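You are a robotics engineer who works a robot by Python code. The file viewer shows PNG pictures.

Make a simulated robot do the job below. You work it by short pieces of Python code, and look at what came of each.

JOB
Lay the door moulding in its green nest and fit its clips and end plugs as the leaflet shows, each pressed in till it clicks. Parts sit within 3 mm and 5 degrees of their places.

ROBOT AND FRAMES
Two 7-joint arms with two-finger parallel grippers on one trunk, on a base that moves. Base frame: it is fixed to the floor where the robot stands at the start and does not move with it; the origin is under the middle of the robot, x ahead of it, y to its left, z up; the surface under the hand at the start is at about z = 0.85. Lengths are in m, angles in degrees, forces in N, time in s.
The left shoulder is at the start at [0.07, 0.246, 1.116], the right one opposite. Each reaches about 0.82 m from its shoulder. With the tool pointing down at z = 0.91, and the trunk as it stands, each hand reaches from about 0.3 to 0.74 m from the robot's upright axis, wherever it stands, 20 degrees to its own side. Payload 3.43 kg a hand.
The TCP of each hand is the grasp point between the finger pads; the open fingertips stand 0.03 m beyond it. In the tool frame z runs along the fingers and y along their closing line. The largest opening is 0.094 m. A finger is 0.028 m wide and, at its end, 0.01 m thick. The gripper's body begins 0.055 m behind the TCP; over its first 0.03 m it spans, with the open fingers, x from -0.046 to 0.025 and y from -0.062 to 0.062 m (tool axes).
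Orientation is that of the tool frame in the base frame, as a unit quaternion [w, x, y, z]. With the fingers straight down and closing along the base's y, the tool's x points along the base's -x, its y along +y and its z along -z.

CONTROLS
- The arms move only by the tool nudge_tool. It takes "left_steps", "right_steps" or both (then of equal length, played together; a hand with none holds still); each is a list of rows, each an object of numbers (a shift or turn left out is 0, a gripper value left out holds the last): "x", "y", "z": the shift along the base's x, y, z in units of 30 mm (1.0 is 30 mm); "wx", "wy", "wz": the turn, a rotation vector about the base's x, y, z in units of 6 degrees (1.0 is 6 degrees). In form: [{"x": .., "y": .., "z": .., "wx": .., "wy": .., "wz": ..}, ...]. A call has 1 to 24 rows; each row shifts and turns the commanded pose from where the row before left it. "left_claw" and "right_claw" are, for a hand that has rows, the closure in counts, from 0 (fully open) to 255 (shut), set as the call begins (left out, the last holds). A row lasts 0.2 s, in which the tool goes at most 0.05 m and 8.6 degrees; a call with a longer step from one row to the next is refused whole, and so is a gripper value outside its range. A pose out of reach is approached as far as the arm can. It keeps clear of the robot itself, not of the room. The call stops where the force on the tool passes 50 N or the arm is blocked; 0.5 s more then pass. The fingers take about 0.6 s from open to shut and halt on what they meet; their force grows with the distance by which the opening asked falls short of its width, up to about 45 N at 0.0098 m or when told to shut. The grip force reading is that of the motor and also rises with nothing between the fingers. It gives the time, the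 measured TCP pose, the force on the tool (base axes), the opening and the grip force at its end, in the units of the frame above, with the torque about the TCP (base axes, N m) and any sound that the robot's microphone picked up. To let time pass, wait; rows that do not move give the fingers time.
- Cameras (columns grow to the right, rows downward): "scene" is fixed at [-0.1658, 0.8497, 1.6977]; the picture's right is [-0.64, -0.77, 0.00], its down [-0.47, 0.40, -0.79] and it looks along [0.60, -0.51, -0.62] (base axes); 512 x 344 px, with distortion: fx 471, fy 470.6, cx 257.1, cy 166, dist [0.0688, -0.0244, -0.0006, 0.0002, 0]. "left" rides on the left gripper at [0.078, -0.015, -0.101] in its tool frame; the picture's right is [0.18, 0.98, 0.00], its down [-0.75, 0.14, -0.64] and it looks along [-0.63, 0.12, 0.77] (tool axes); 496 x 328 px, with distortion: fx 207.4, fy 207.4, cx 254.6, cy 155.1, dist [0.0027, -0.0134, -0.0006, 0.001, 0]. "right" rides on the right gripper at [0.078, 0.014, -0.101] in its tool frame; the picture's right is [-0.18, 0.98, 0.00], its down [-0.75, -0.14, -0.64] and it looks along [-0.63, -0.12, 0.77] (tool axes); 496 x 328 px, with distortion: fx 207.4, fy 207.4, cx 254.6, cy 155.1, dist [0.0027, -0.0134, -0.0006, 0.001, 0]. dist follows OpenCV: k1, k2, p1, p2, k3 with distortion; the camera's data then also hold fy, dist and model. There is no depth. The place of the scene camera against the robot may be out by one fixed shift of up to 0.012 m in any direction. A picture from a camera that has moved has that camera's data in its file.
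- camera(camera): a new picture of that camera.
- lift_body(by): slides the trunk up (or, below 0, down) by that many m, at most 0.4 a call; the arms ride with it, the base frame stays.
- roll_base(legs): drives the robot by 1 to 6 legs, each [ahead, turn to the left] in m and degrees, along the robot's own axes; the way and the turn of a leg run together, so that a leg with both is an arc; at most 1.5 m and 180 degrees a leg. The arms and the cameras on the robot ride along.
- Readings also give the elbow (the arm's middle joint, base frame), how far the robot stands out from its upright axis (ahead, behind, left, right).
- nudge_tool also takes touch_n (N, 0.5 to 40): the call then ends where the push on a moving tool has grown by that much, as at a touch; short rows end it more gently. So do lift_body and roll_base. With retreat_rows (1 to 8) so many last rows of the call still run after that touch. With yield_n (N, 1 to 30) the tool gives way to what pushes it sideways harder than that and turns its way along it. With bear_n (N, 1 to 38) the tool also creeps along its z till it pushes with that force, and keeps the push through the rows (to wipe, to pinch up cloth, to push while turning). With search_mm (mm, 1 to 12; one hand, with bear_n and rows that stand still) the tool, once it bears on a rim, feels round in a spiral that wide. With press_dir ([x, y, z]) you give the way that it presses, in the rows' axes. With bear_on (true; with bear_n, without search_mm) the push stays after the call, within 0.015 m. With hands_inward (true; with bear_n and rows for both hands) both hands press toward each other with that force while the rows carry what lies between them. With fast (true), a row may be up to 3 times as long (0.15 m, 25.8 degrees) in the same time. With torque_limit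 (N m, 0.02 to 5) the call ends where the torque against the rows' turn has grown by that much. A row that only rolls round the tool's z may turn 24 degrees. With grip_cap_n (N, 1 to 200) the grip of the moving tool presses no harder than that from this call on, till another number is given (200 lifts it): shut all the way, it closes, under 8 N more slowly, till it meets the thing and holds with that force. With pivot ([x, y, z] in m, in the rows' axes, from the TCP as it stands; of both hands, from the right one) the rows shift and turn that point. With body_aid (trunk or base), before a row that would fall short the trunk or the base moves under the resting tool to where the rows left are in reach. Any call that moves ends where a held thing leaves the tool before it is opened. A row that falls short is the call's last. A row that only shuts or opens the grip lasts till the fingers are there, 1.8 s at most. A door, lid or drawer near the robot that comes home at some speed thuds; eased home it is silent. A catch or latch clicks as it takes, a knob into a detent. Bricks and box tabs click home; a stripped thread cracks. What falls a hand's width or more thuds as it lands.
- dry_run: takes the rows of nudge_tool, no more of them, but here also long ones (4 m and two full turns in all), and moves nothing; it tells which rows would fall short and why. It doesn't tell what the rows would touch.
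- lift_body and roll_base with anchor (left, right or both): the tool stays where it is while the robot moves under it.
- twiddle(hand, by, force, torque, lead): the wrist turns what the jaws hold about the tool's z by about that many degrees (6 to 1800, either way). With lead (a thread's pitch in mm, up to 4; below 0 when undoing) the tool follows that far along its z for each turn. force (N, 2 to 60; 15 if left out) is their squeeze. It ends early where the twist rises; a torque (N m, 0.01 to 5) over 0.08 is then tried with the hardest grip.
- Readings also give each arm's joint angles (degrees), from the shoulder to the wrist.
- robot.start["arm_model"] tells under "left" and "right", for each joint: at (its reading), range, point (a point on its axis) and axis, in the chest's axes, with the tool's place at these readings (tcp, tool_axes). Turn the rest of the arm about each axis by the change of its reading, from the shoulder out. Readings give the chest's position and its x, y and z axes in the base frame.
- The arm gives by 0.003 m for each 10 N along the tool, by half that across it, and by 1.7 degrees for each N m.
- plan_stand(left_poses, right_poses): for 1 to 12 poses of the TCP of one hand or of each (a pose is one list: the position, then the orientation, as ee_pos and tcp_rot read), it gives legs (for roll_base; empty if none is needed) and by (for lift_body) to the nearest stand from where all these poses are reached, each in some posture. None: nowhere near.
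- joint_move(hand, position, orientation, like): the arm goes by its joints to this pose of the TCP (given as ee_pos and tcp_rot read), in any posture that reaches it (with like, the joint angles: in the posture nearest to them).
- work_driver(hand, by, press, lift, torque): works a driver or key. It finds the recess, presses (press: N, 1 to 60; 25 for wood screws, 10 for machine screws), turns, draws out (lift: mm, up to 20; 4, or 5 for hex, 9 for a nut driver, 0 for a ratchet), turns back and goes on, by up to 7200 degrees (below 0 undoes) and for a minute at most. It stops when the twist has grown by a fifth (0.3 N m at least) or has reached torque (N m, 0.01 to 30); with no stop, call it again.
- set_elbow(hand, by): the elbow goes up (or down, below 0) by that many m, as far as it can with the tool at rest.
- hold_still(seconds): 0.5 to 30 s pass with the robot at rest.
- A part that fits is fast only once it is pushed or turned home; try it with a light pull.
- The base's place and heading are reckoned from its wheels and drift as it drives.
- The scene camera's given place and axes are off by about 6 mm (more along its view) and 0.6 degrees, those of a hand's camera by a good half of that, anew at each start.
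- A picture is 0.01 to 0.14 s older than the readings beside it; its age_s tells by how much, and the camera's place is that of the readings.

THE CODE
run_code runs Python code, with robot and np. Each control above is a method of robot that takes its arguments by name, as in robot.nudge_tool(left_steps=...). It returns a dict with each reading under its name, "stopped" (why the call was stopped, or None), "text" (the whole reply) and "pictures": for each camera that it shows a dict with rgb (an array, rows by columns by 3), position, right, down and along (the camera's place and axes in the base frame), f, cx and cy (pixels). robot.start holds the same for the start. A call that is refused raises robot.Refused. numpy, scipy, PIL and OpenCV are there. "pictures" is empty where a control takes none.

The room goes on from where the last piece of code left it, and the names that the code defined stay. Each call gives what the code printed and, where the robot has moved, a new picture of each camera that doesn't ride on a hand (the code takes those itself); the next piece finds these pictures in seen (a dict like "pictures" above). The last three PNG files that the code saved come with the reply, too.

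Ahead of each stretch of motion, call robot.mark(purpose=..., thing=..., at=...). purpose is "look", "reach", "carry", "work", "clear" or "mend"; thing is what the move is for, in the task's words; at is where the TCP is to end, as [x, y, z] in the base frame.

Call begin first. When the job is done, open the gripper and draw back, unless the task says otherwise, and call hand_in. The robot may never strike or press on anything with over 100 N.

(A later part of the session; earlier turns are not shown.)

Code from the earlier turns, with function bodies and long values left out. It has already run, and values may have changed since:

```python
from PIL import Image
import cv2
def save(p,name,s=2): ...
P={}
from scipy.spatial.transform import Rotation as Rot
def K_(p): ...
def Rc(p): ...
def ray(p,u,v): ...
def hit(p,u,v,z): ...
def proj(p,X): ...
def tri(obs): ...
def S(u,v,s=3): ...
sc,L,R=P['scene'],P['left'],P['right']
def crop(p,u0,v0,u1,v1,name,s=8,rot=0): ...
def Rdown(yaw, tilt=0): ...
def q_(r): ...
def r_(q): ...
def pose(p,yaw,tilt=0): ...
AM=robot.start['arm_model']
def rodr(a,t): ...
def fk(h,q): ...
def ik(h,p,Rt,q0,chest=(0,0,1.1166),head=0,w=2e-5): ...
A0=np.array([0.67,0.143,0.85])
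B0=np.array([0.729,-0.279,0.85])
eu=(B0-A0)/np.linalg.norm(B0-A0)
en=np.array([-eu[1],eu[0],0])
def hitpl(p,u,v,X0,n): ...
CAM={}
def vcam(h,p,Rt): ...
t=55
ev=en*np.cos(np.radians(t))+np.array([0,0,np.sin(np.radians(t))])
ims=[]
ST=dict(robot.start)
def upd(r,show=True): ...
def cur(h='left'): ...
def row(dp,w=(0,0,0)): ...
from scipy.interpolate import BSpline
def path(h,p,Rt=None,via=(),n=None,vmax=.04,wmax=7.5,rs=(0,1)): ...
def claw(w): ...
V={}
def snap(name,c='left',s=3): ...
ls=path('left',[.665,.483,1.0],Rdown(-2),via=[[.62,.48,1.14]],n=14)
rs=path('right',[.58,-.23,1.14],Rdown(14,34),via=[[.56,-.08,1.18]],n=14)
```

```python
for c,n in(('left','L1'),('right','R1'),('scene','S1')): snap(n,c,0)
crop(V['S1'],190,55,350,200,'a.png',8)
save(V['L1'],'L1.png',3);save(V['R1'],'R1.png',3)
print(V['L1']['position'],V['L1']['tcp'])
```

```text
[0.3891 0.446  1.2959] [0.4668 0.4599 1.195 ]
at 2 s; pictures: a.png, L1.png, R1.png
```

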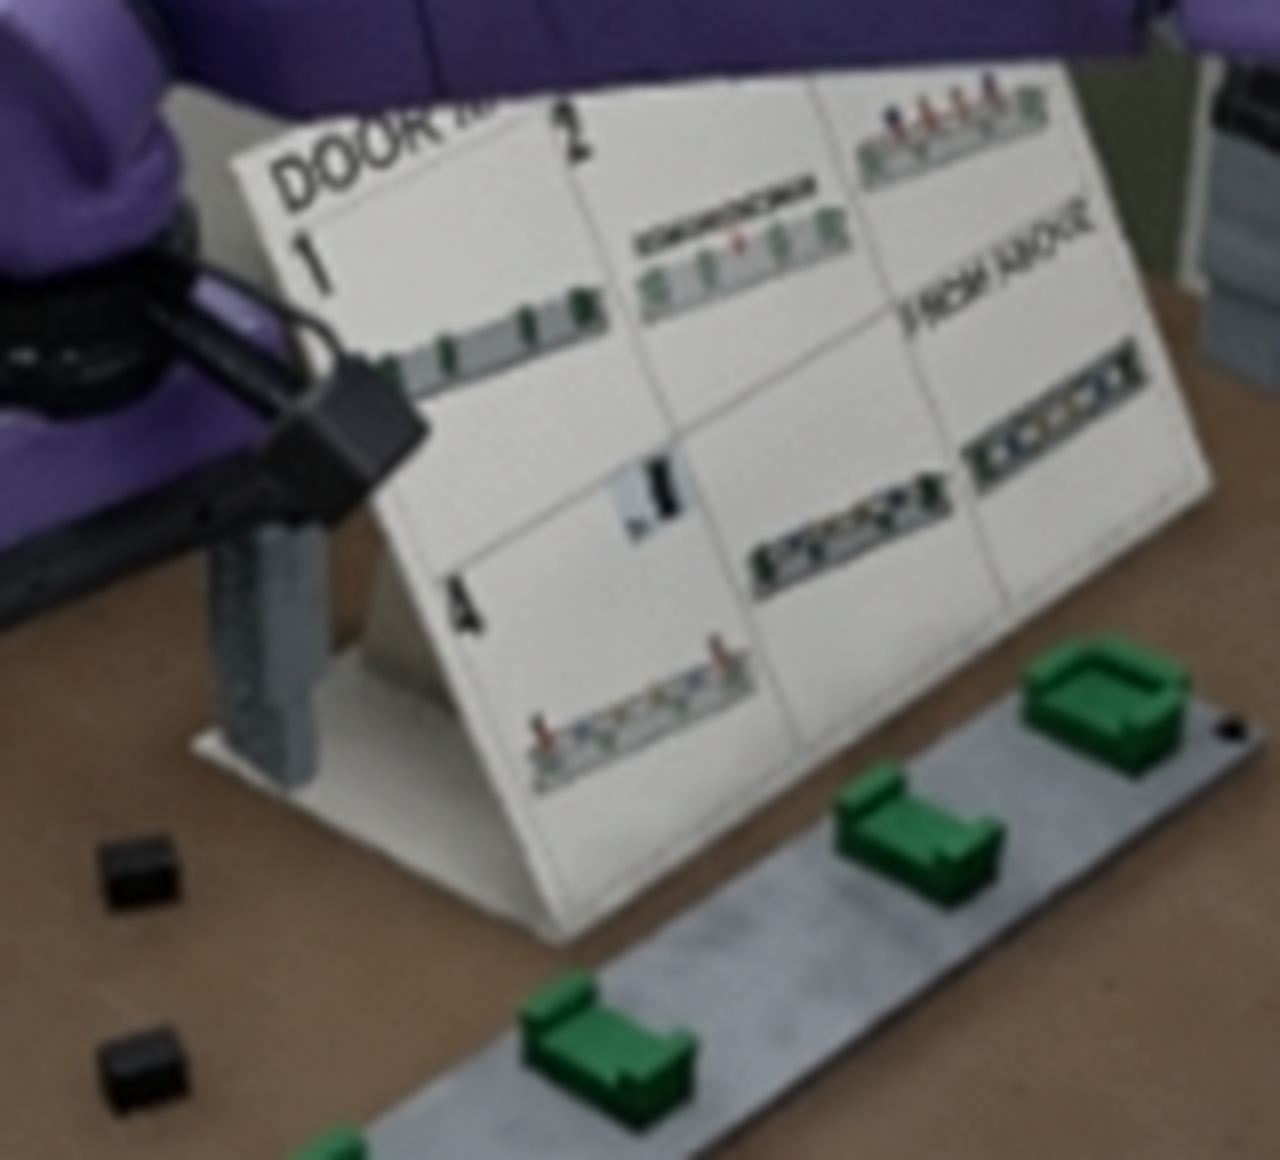

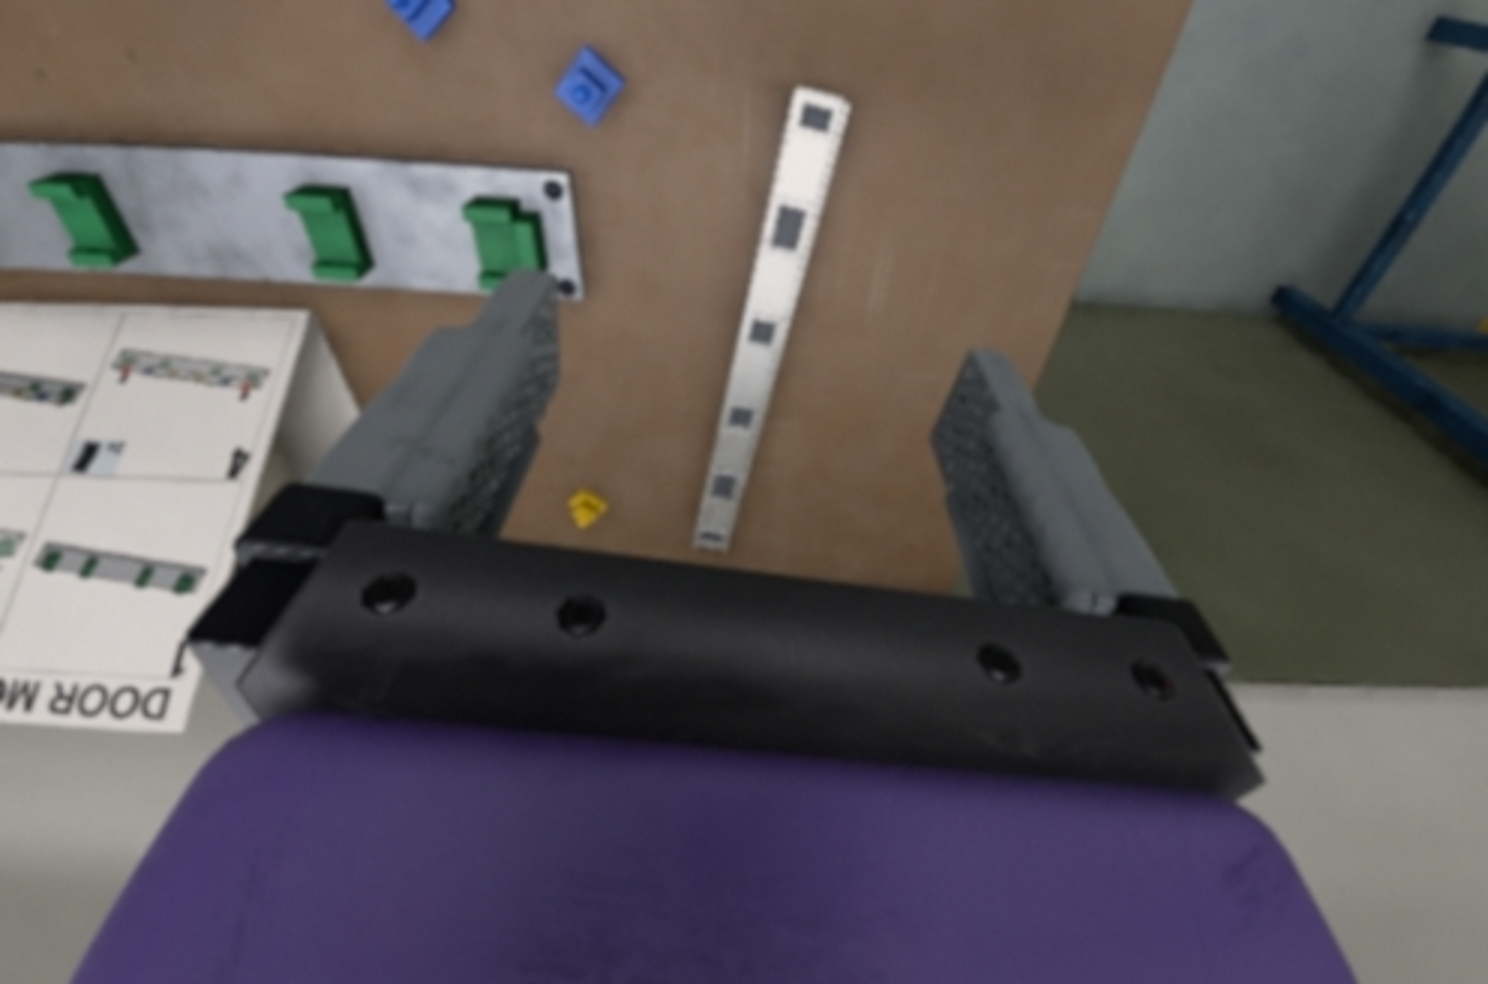

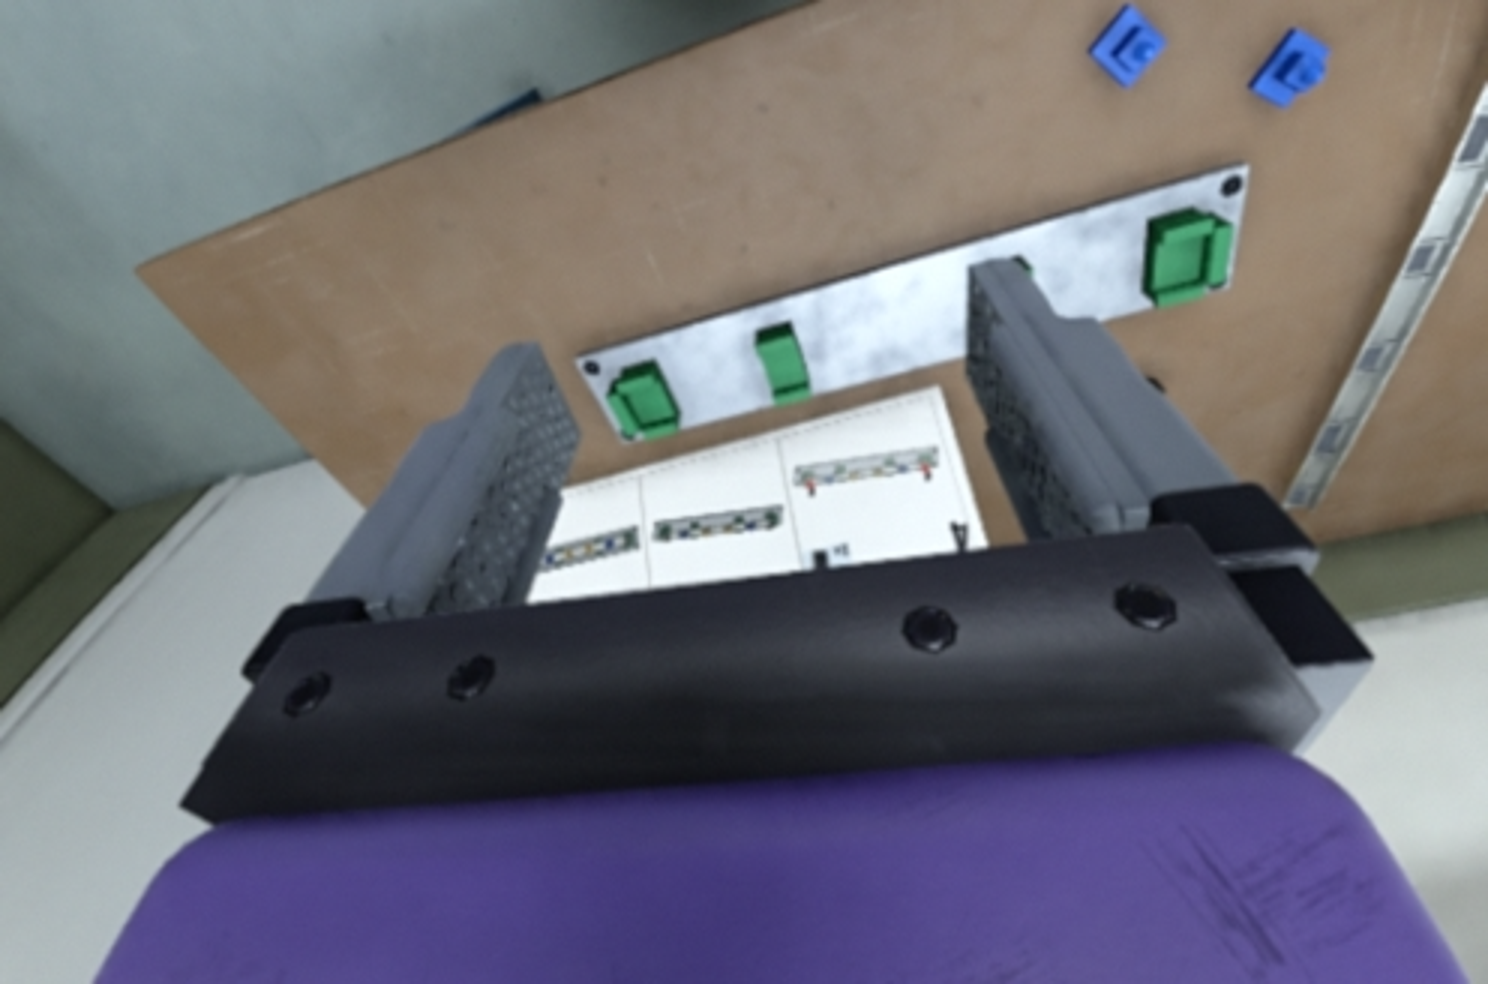

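```python
upd(robot.nudge_tool(left_steps=ls,right_steps=rs))
snap('L2');snap('R2','right');snap('S2','scene',0)
crop(V['R2'],130,0,496,190,'a.png',4,180)
```

```text
t: 5.3
left_ee_pos: [0.664, 0.4812, 0.9993]
left_tcp_rot: [0.0, 0.017, 1.0, 0.001]
left_wrist_force: [0.1, -0.5, -0.2]
left_moment: [0.01, 0.0, 0.0]
left_width: 0.0939
left_finger_force: 0.1
left_joint angles: [125.8, 5.9, -37.7, 60.4, 53.0, -86.0, -14.5]
left_elbow: [0.3982, 0.294, 1.2675]
right_ee_pos: [0.5781, -0.2327, 1.1412]
right_tcp_rot: [0.289, -0.117, 0.949, 0.037]
right_wrist_force: [0.2, 0.4, -0.7]
right_moment: [0.0, 0.02, -0.02]
right_width: 0.0939
right_finger_force: 0.1
right_joint angles: [130.3, 66.2, 77.7, 118.2, 67.3, 92.5, -168.4]
right_elbow: [0.266, -0.5039, 1.2021]
left joints allow a turn about the tool's z of: [200.0, -190.0]
right joints allow a turn about the tool's z of: [360.0, 0.0]
trunk travel left (down, up): [-0.696, 0.144]
robot x, y, heading: [0.0809, -0.0006, -0.0]
stands out: [0.632, 0.272, 0.544, 0.57]
chest position: [0.0807, 0.0001, 1.116]
chest axes: [[1.0, 0.0001, -0.0001], [-0.0001, 1.0, -0.0001], [0.0001, 0.0001, 1.0]]
at 5 s; pictures: scene, L2.png, R2.png, a.png
```

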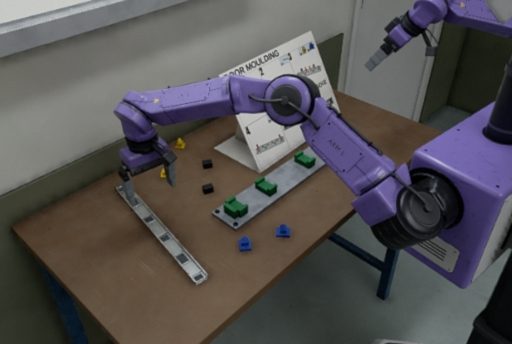

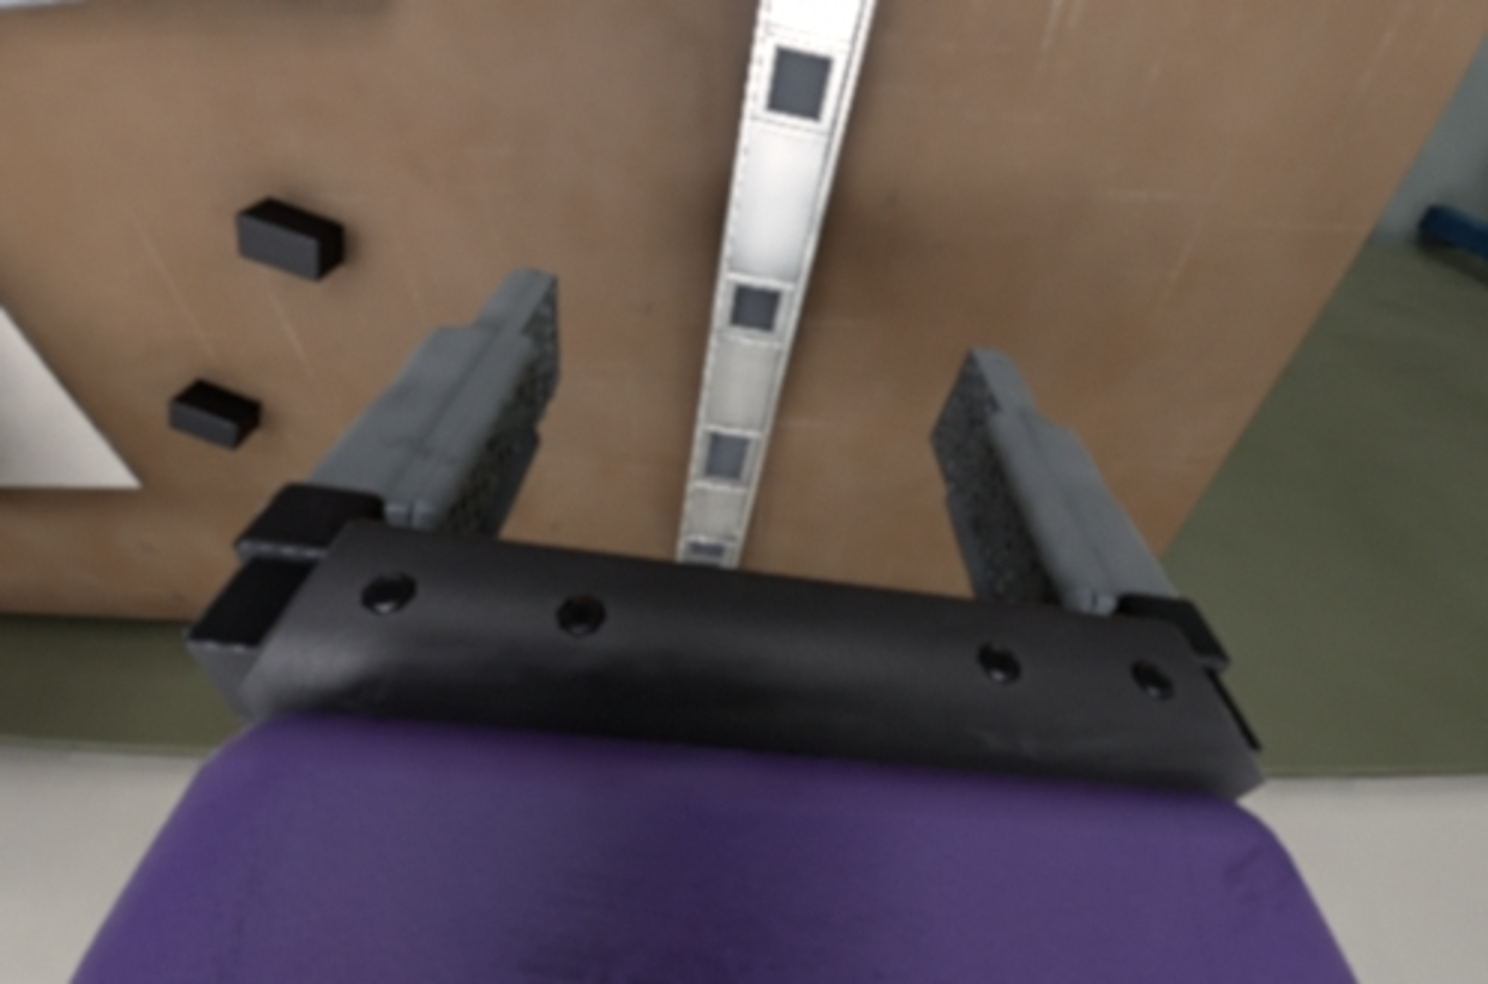

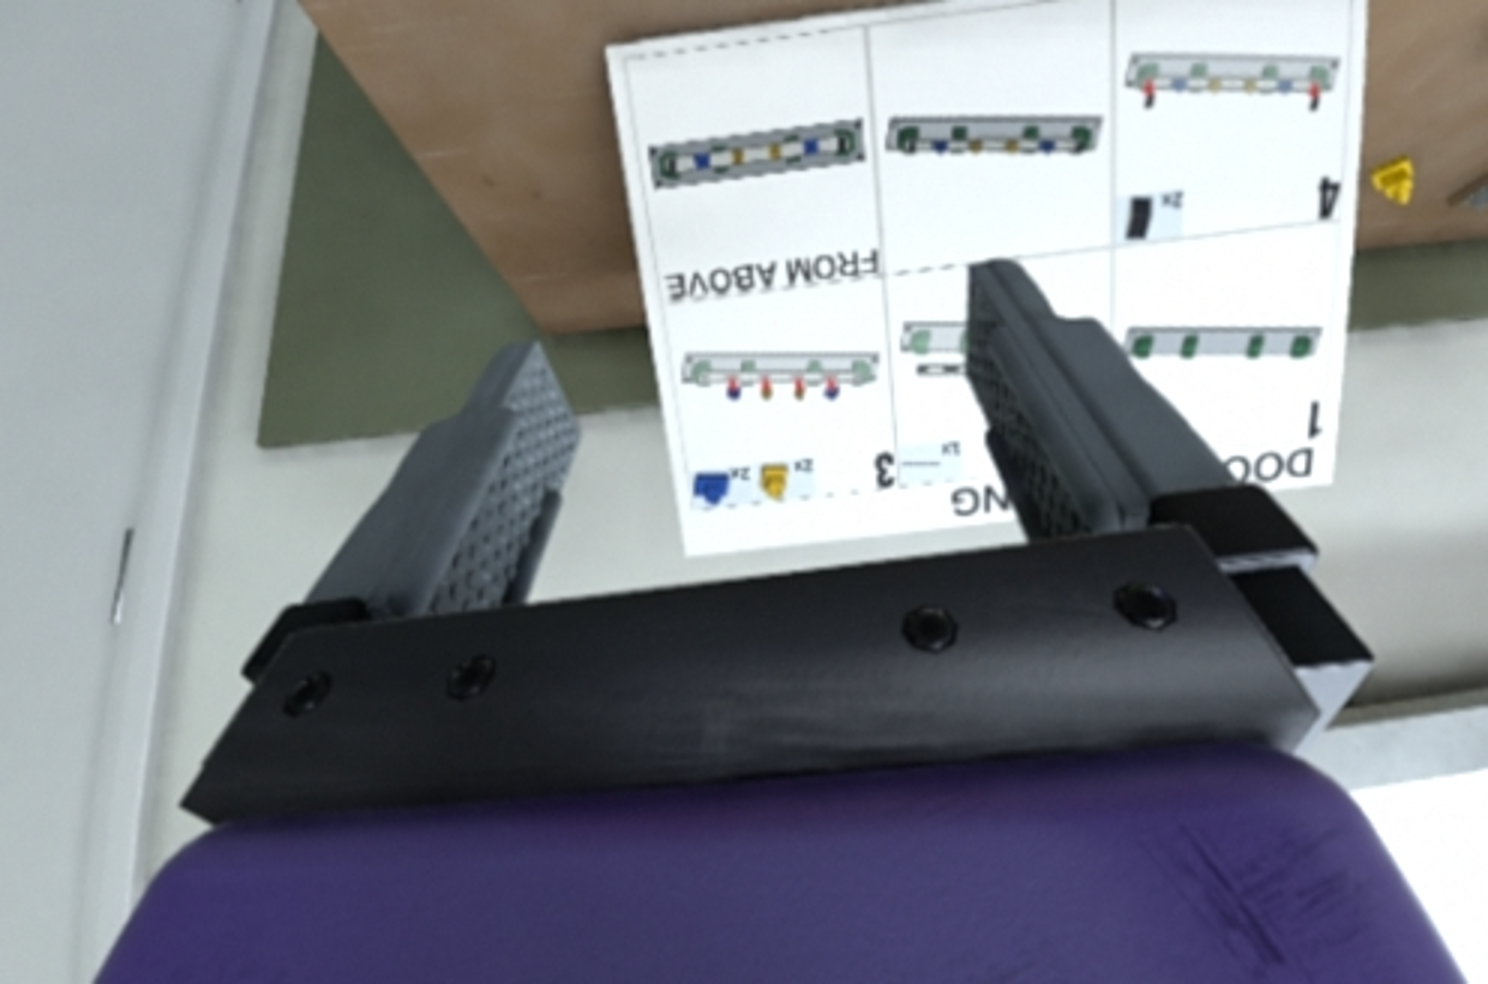

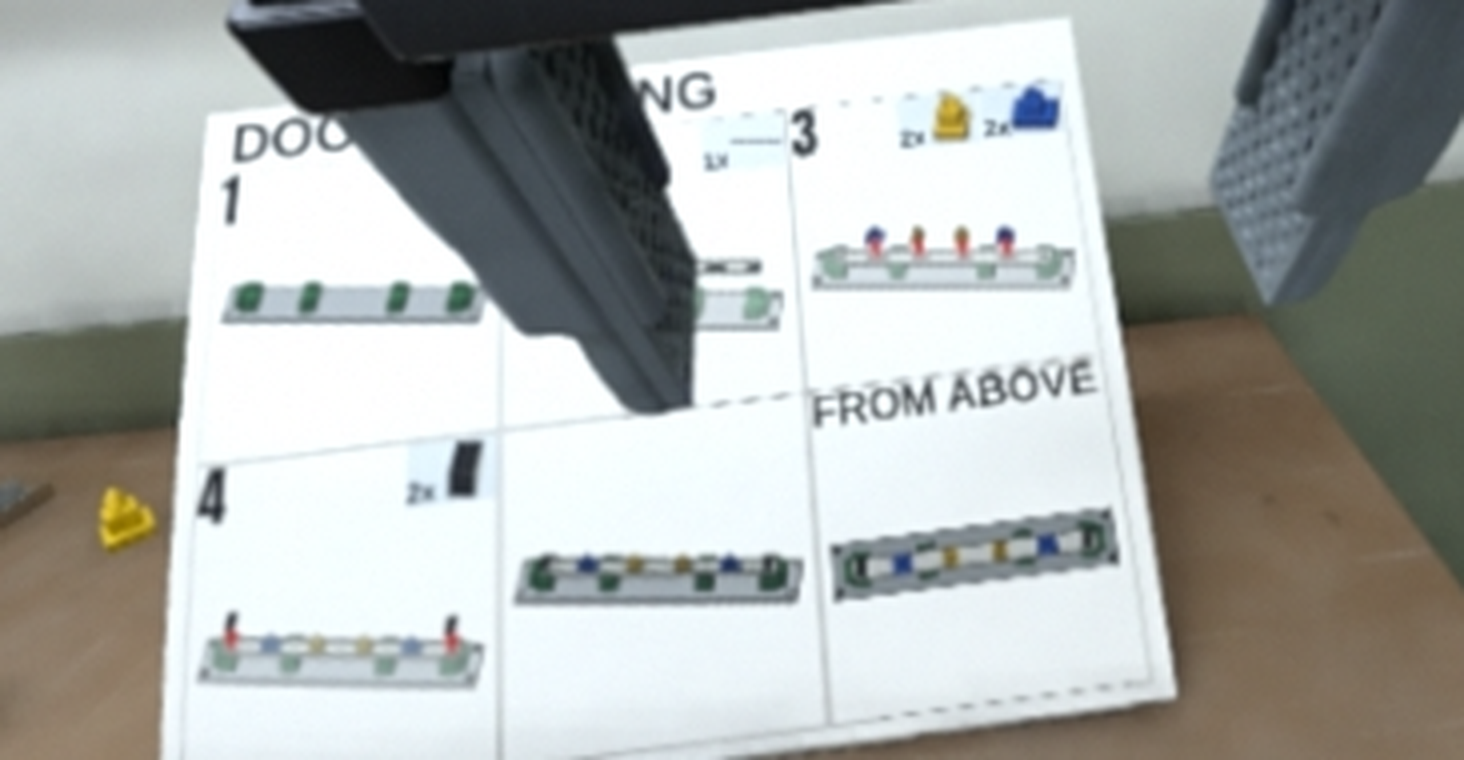

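```python
def snap(name,c='left',s=3,n=6):
    ps=[robot.camera(camera=c)['pictures'][c] for i in range(n)]
    p=dict(ps[-1]); p['cam']=c; p['f32']=np.mean([a['rgb'].astype(np.float32) for a in ps[(1 if n>2 else 0):]],0); p['rgb']=np.clip(p['f32']+.5,0,255).astype(np.uint8)
    if c!='scene': p['tcp'],p['rot']=cur(c); p['width']=ST[c+'_width']
    p['base']=list(ST['robot x, y, heading']); V[name]=p
    if s: save(p,name+'.png',s)
    return p
snap('L2',s=0);snap('R2','right',0)
print(robot.camera(camera='left')['text'])
crop(V['R2'],205,30,305,180,'a.png',8,180)
crop(V['L2'],215,0,315,125,'b.png',10)
def tile(items,name,s=12,half=18):
    ims=[]
    for p,u,v in items:
        u=int(round(u));v=int(round(v))
        ims.append(np.array(Image.fromarray(p['rgb']).crop((u-half,v-half,u+half,v+half)).resize((2*half*s,2*half*s),Image.LANCZOS)))
    while len(ims)%3: ims.append(ims[0]*0)
    Image.fromarray(np.vstack([np.hstack(ims[i:i+3]) for i in range(0,len(ims),3)])).save(name)
tile([(V['R1'],376,16),(V['R1'],430,22),(V['L1'],196,29),(V['R2'],464,60),(V['S1'],283,231),(V['L0'],144,48)],'c.png')
for n in ['L0','L1','L2']:
    p=V[n];Rt=p['rot'].as_matrix();print(Rt.T@(p['position']-p['tcp']),(Rt.T@Rc(p)).T.ravel())
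```

```text
taken
[ 0.0775 -0.0143 -0.1009] [ 0.1839  0.983   0.0022 -0.7534  0.1423 -0.642  -0.6314  0.1164  0.7667]
[ 0.0775 -0.0137 -0.1011] [ 0.1825  0.9832  0.0003 -0.7539  0.1402 -0.6418 -0.6312  0.1169  0.7669]
[ 0.0777 -0.014  -0.0993] [ 0.1833  0.983   0.0015 -0.754   0.1416 -0.6414 -0.6309  0.1165  0.7671]
at 5 s; pictures: a.png, b.png, c.png
```

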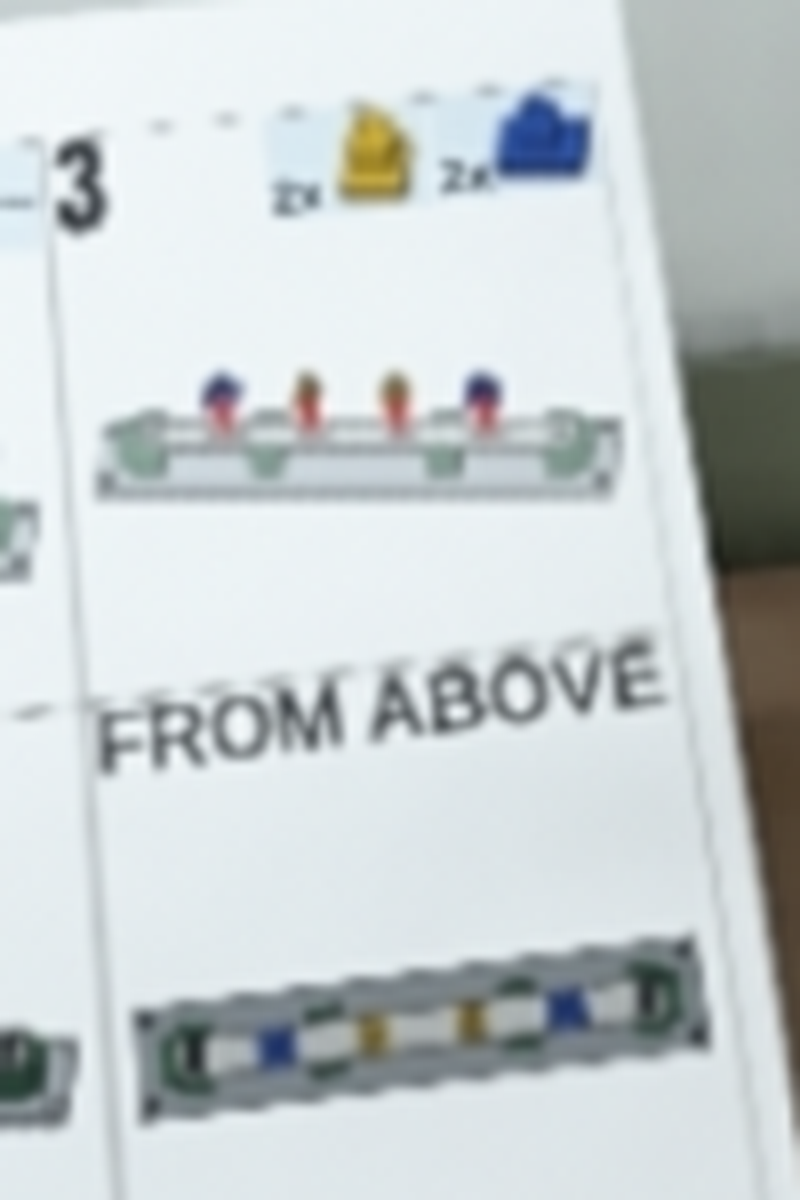

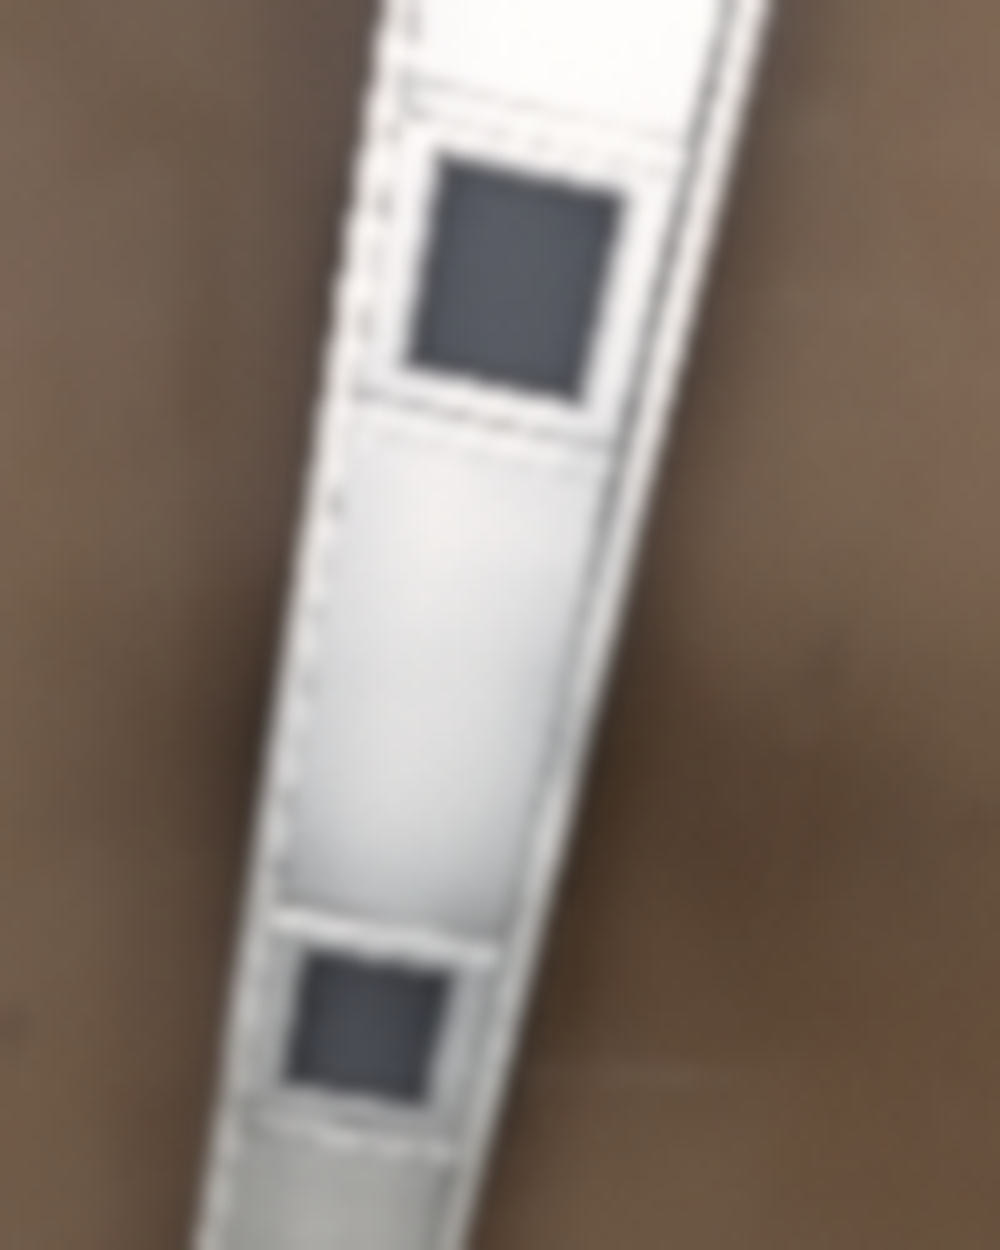

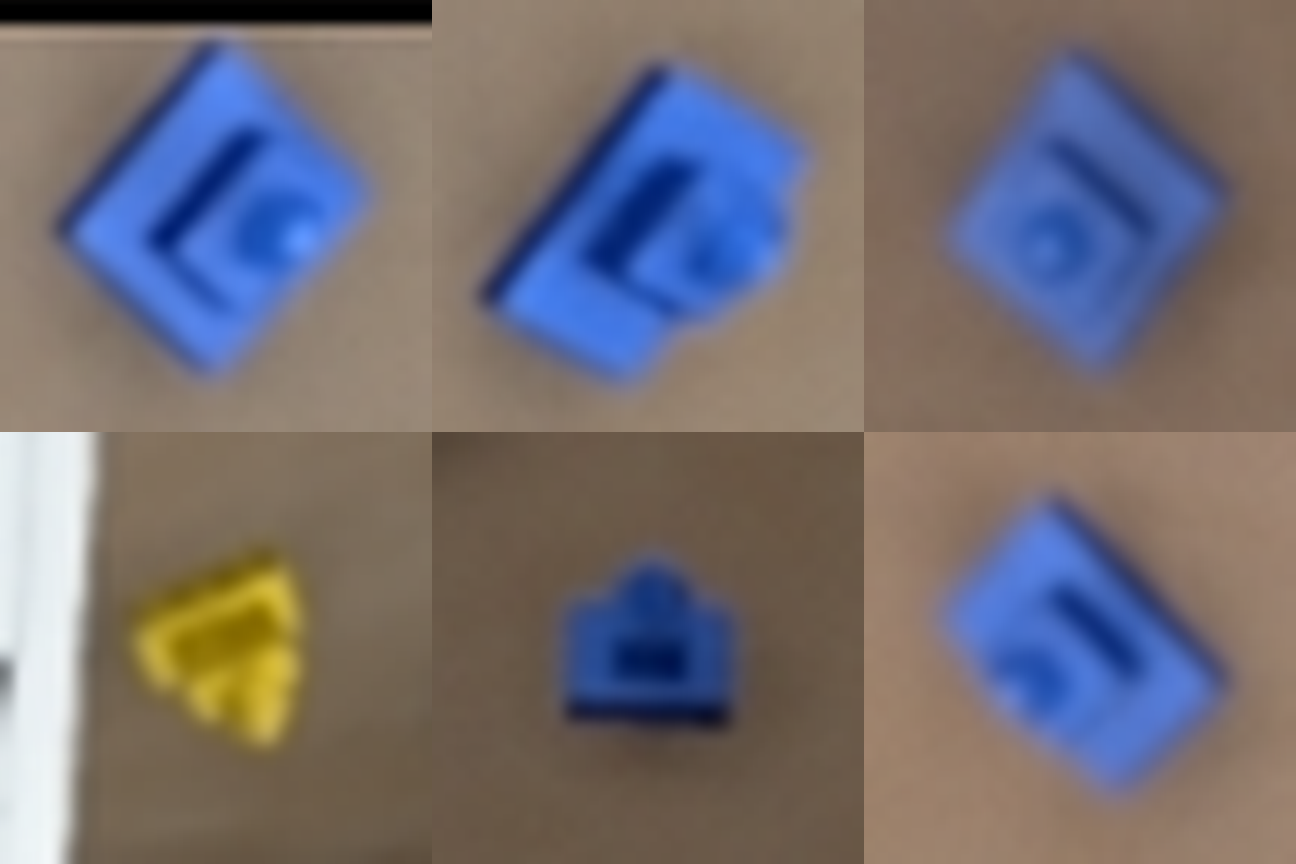

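```python
NOM={'left':np.array([0.078,-0.015,-0.101]),'right':np.array([0.078,0.014,-0.101])}
for n in ['L0','L1','L2','R0','R1','R2']:
    p=V[n];print(n,p['position'],p['tcp'],p['position']-p['rot'].apply(NOM[p['cam']]))
from PIL import ImageDraw
def zoom(p,u0,v0,w,h,s=10,pts=None,lines=None,gain=1,gam=1):
    a=p.get('f32',p['rgb'].astype(np.float32)); a=np.clip(255*(a*gain/255)**gam,0,255).astype(np.uint8)
    u0=int(u0);v0=int(v0)
    im=Image.fromarray(a).crop((u0,v0,u0+w,v0+h)).resize((w*s,h*s),Image.BICUBIC); d=ImageDraw.Draw(im)
    T=lambda u,v:((u-u0+.5)*s,(v-v0+.5)*s)
    for u in range((u0//10+1)*10,u0+w,10): x=T(u,0)[0]; d.line([x,0,x,8],fill=(255,255,0)); d.text((x+2,8),str(u),fill=(255,255,0))
    for v in range((v0//10+1)*10,v0+h,10): y=T(0,v)[1]; d.line([0,y,8,y],fill=(255,255,0)); d.text((10,y-4),str(v),fill=(255,255,0))
    if pts is not None:
        for u,v in pts: x,y=T(u,v); d.ellipse([x-2,y-2,x+2,y+2],fill=(255,0,0))
    if lines is not None:
        for a_,b_ in lines: d.line([*T(*a_),*T(*b_)],fill=(255,0,0))
    return im
def hcat(ims,name):
    W=sum(i.width for i in ims);H=max(i.height for i in ims);o=Image.new('RGB',(W,H));x=0
    for i in ims:o.paste(i,(x,0));x+=i.width
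    o.save(name)
RN={h:Rot.from_matrix([V[n]['rot'].as_matrix().T@Rc(V[n]) for n in ns]).mean().as_matrix() for h,ns in(('left',['L0','L1','L2']),('right',['R0','R1','R2']))}
tc=dict(V['L2']);tc['position']=NOM['left'];tc['right'],tc['down'],tc['along']=RN['left'].T
pts=proj(tc,[[x,y,.03] for x in(-.014,0,.014) for y in(-.047,.047,-.057,.057)])
hcat([zoom(V['L2'],135,80,70,100,10,pts,gain=1.4),zoom(V['L2'],300,105,70,100,10,pts,gain=1.4)],'a.png')
```

```text
L0 [0.3096 0.4447 1.2954] [0.3873 0.4592 1.1947] [0.3878 0.4599 1.1946]
L1 [0.3891 0.446  1.2959] [0.4668 0.4599 1.195 ] [0.4673 0.4612 1.1951]
L2 [0.5859 0.4696 1.0986] [0.664  0.4812 0.9993] [0.6644 0.4821 0.9976]
R0 [0.2787 0.0518 1.2989] [0.3559 0.0354 1.1983] [0.3565 0.0378 1.1977]
R1 [0.3589 0.0501 1.2996] [0.4374 0.0354 1.1988] [0.4369 0.0361 1.1986]
R2 [ 0.4584 -0.246   1.1804] [ 0.5781 -0.2327  1.1412] [ 0.5792 -0.23    1.14  ]
at 5 s; pictures: a.png
```

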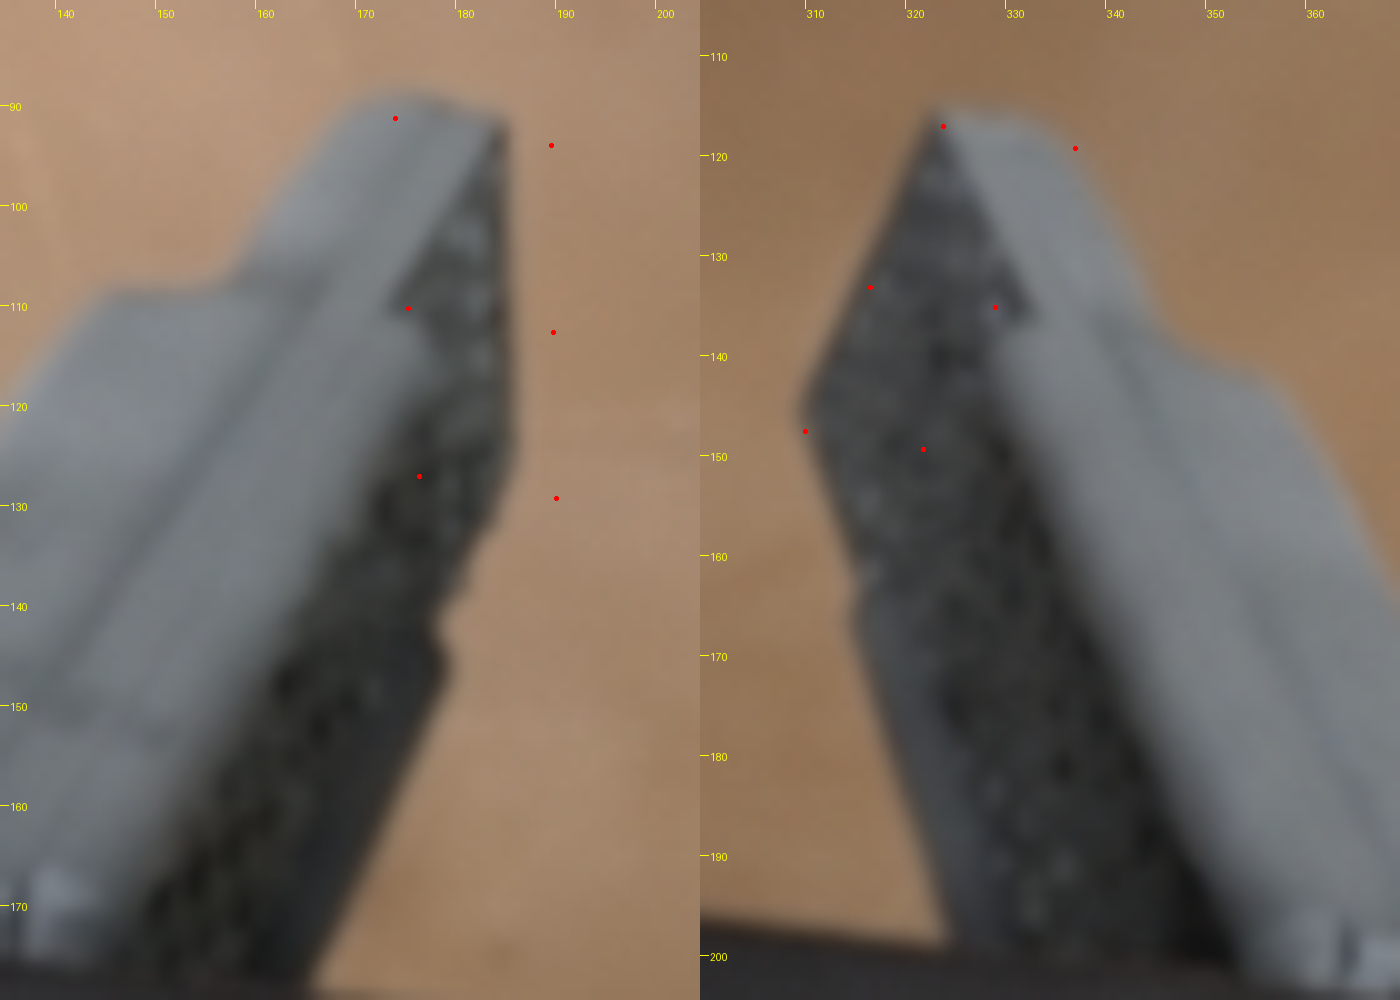

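```python
def blob(p,u,v,r=6):
    g=p.get('f32',p['rgb'].astype(np.float32)).mean(2); s=6
    pa=cv2.getRectSubPix(g,(2*r+1,2*r+1),(float(u),float(v))); pa=cv2.resize(pa,None,fx=s,fy=s,interpolation=cv2.INTER_CUBIC)
    c=pa.shape[0]//2; lo=pa[c-s:c+s,c-s:c+s].min(); hi=np.percentile(pa,80)
    n,lab=cv2.connectedComponents((pa<lo+.33*(hi-lo)).astype(np.uint8))
    k=np.bincount(lab[c-s:c+s,c-s:c+s].ravel(),minlength=2)[1:].argmax()+1
    yy,xx=np.nonzero(lab==k); return u-r+(xx.mean()+.5)/s-.5,v-r+(yy.mean()+.5)/s-.5,len(xx)/s/s
G={'L0':dict(p0=(789,241),p1=(767,328),p2=(745,413),p3=(727,485),sA=(560,299),sB=(568,378)),
   'L1':dict(p0=(815,117),p1=(788,228),p2=(762,331),p3=(740,417),sA=(553,189),sB=(566,287)),
   'L2':dict(p2=(800,84),p3=(756,308),p4=(727,456)),
   'R0':dict(sA=(1203,296),sC=(623,444)),
   'R1':dict(sA=(1232,185),sC=(592,368)),
   'S1':dict(sA=(707,672),sB=(651,634),sC=(1032,438),p0=(595,832),p1=(547,775),p2=(495,713),p3=(446,657),p4=(402,607))}
OBS=[]
for n,d in G.items():
    for k,uv in d.items():
        u,v=S(*uv); b=blob(V[n],u,v,17 if n=='L2' else (9 if k[0]=='p' else 5)); print(n,k,np.round([u,v],1),np.round(b,2))
        G[n][k]=(u,v,b)
hcat([zoom(V['R2'],155,105,50,70,10,gain=1.2),zoom(V['R2'],310,75,50,70,10,gain=1),zoom(V['R1'],310,75,50,70,10,gain=1)],'a.png')
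hcat([zoom(V['L1'],140,50,60,55,12),zoom(V['R1'],370,48,55,60,12)],'b.png')
hcat([zoom(V['L1'],0,45,135,65,6),zoom(V['R1'],188,100,90,55,8)],'c.png')
```

```text
L0 p0 [262.7  80. ] [262.68  79.97  35.28]
L0 p1 [255.3 109. ] [255.17 109.2   67.17]
L0 p2 [248.  137.3] [247.91 137.52  27.39]
L0 p3 [242.  161.3] [241.89 161.13  17.31]
L0 sA [186.3  99.3] [183.27  99.74  45.97]
L0 sB [189.  125.7] [188.65 125.84   9.28]
L1 p0 [271.3  38.7] [271.51  38.78  57.97]
L1 p1 [262.3  75.7] [262.28  75.53  97.83]
L1 p2 [253.7 110. ] [253.61 110.33  42.17]
L1 p3 [246.3 138.7] [246.55 138.59  28.22]
L1 sA [184.   62.7] [183.98  63.06  20.28]
L1 sB [188.3  95.3] [187.91  95.44  16.61]
L2 p2 [266.3  27.7] [265.79  27.43 376.86]
L2 p3 [251.7 102.3] [251.1  102.24 191.47]
L2 p4 [242.  151.7] [241.39 151.97 181.03]
R0 sA [400.7  98.3] [400.35  98.39  15.86]
R0 sC [207.3 147.7] [207.46 147.94   6.69]
R1 sA [410.3  61.3] [410.1   61.55  24.67]
R1 sC [197.  122.3] [196.81 122.21  12.42]
S1 sA [235.3 223.7] [235.16 223.53   8.56]
S1 sB [216.7 211. ] [216.74 211.06   8.47]
S1 sC [343.7 145.7] [343.58 145.73   4.97]
S1 p0 [198. 277.] [198.08 276.94  29.58]
S1 p1 [182. 258.] [181.79 257.96  66.78]
S1 p2 [164.7 237.3] [164.32 237.57  34.97]
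S1 p3 [148.3 218.7] [148.28 218.73  29.  ]
S1 p4 [133.7 202. ] [133.7  201.34  48.61]
at 5 s; pictures: a.png, b.png, c.png
```

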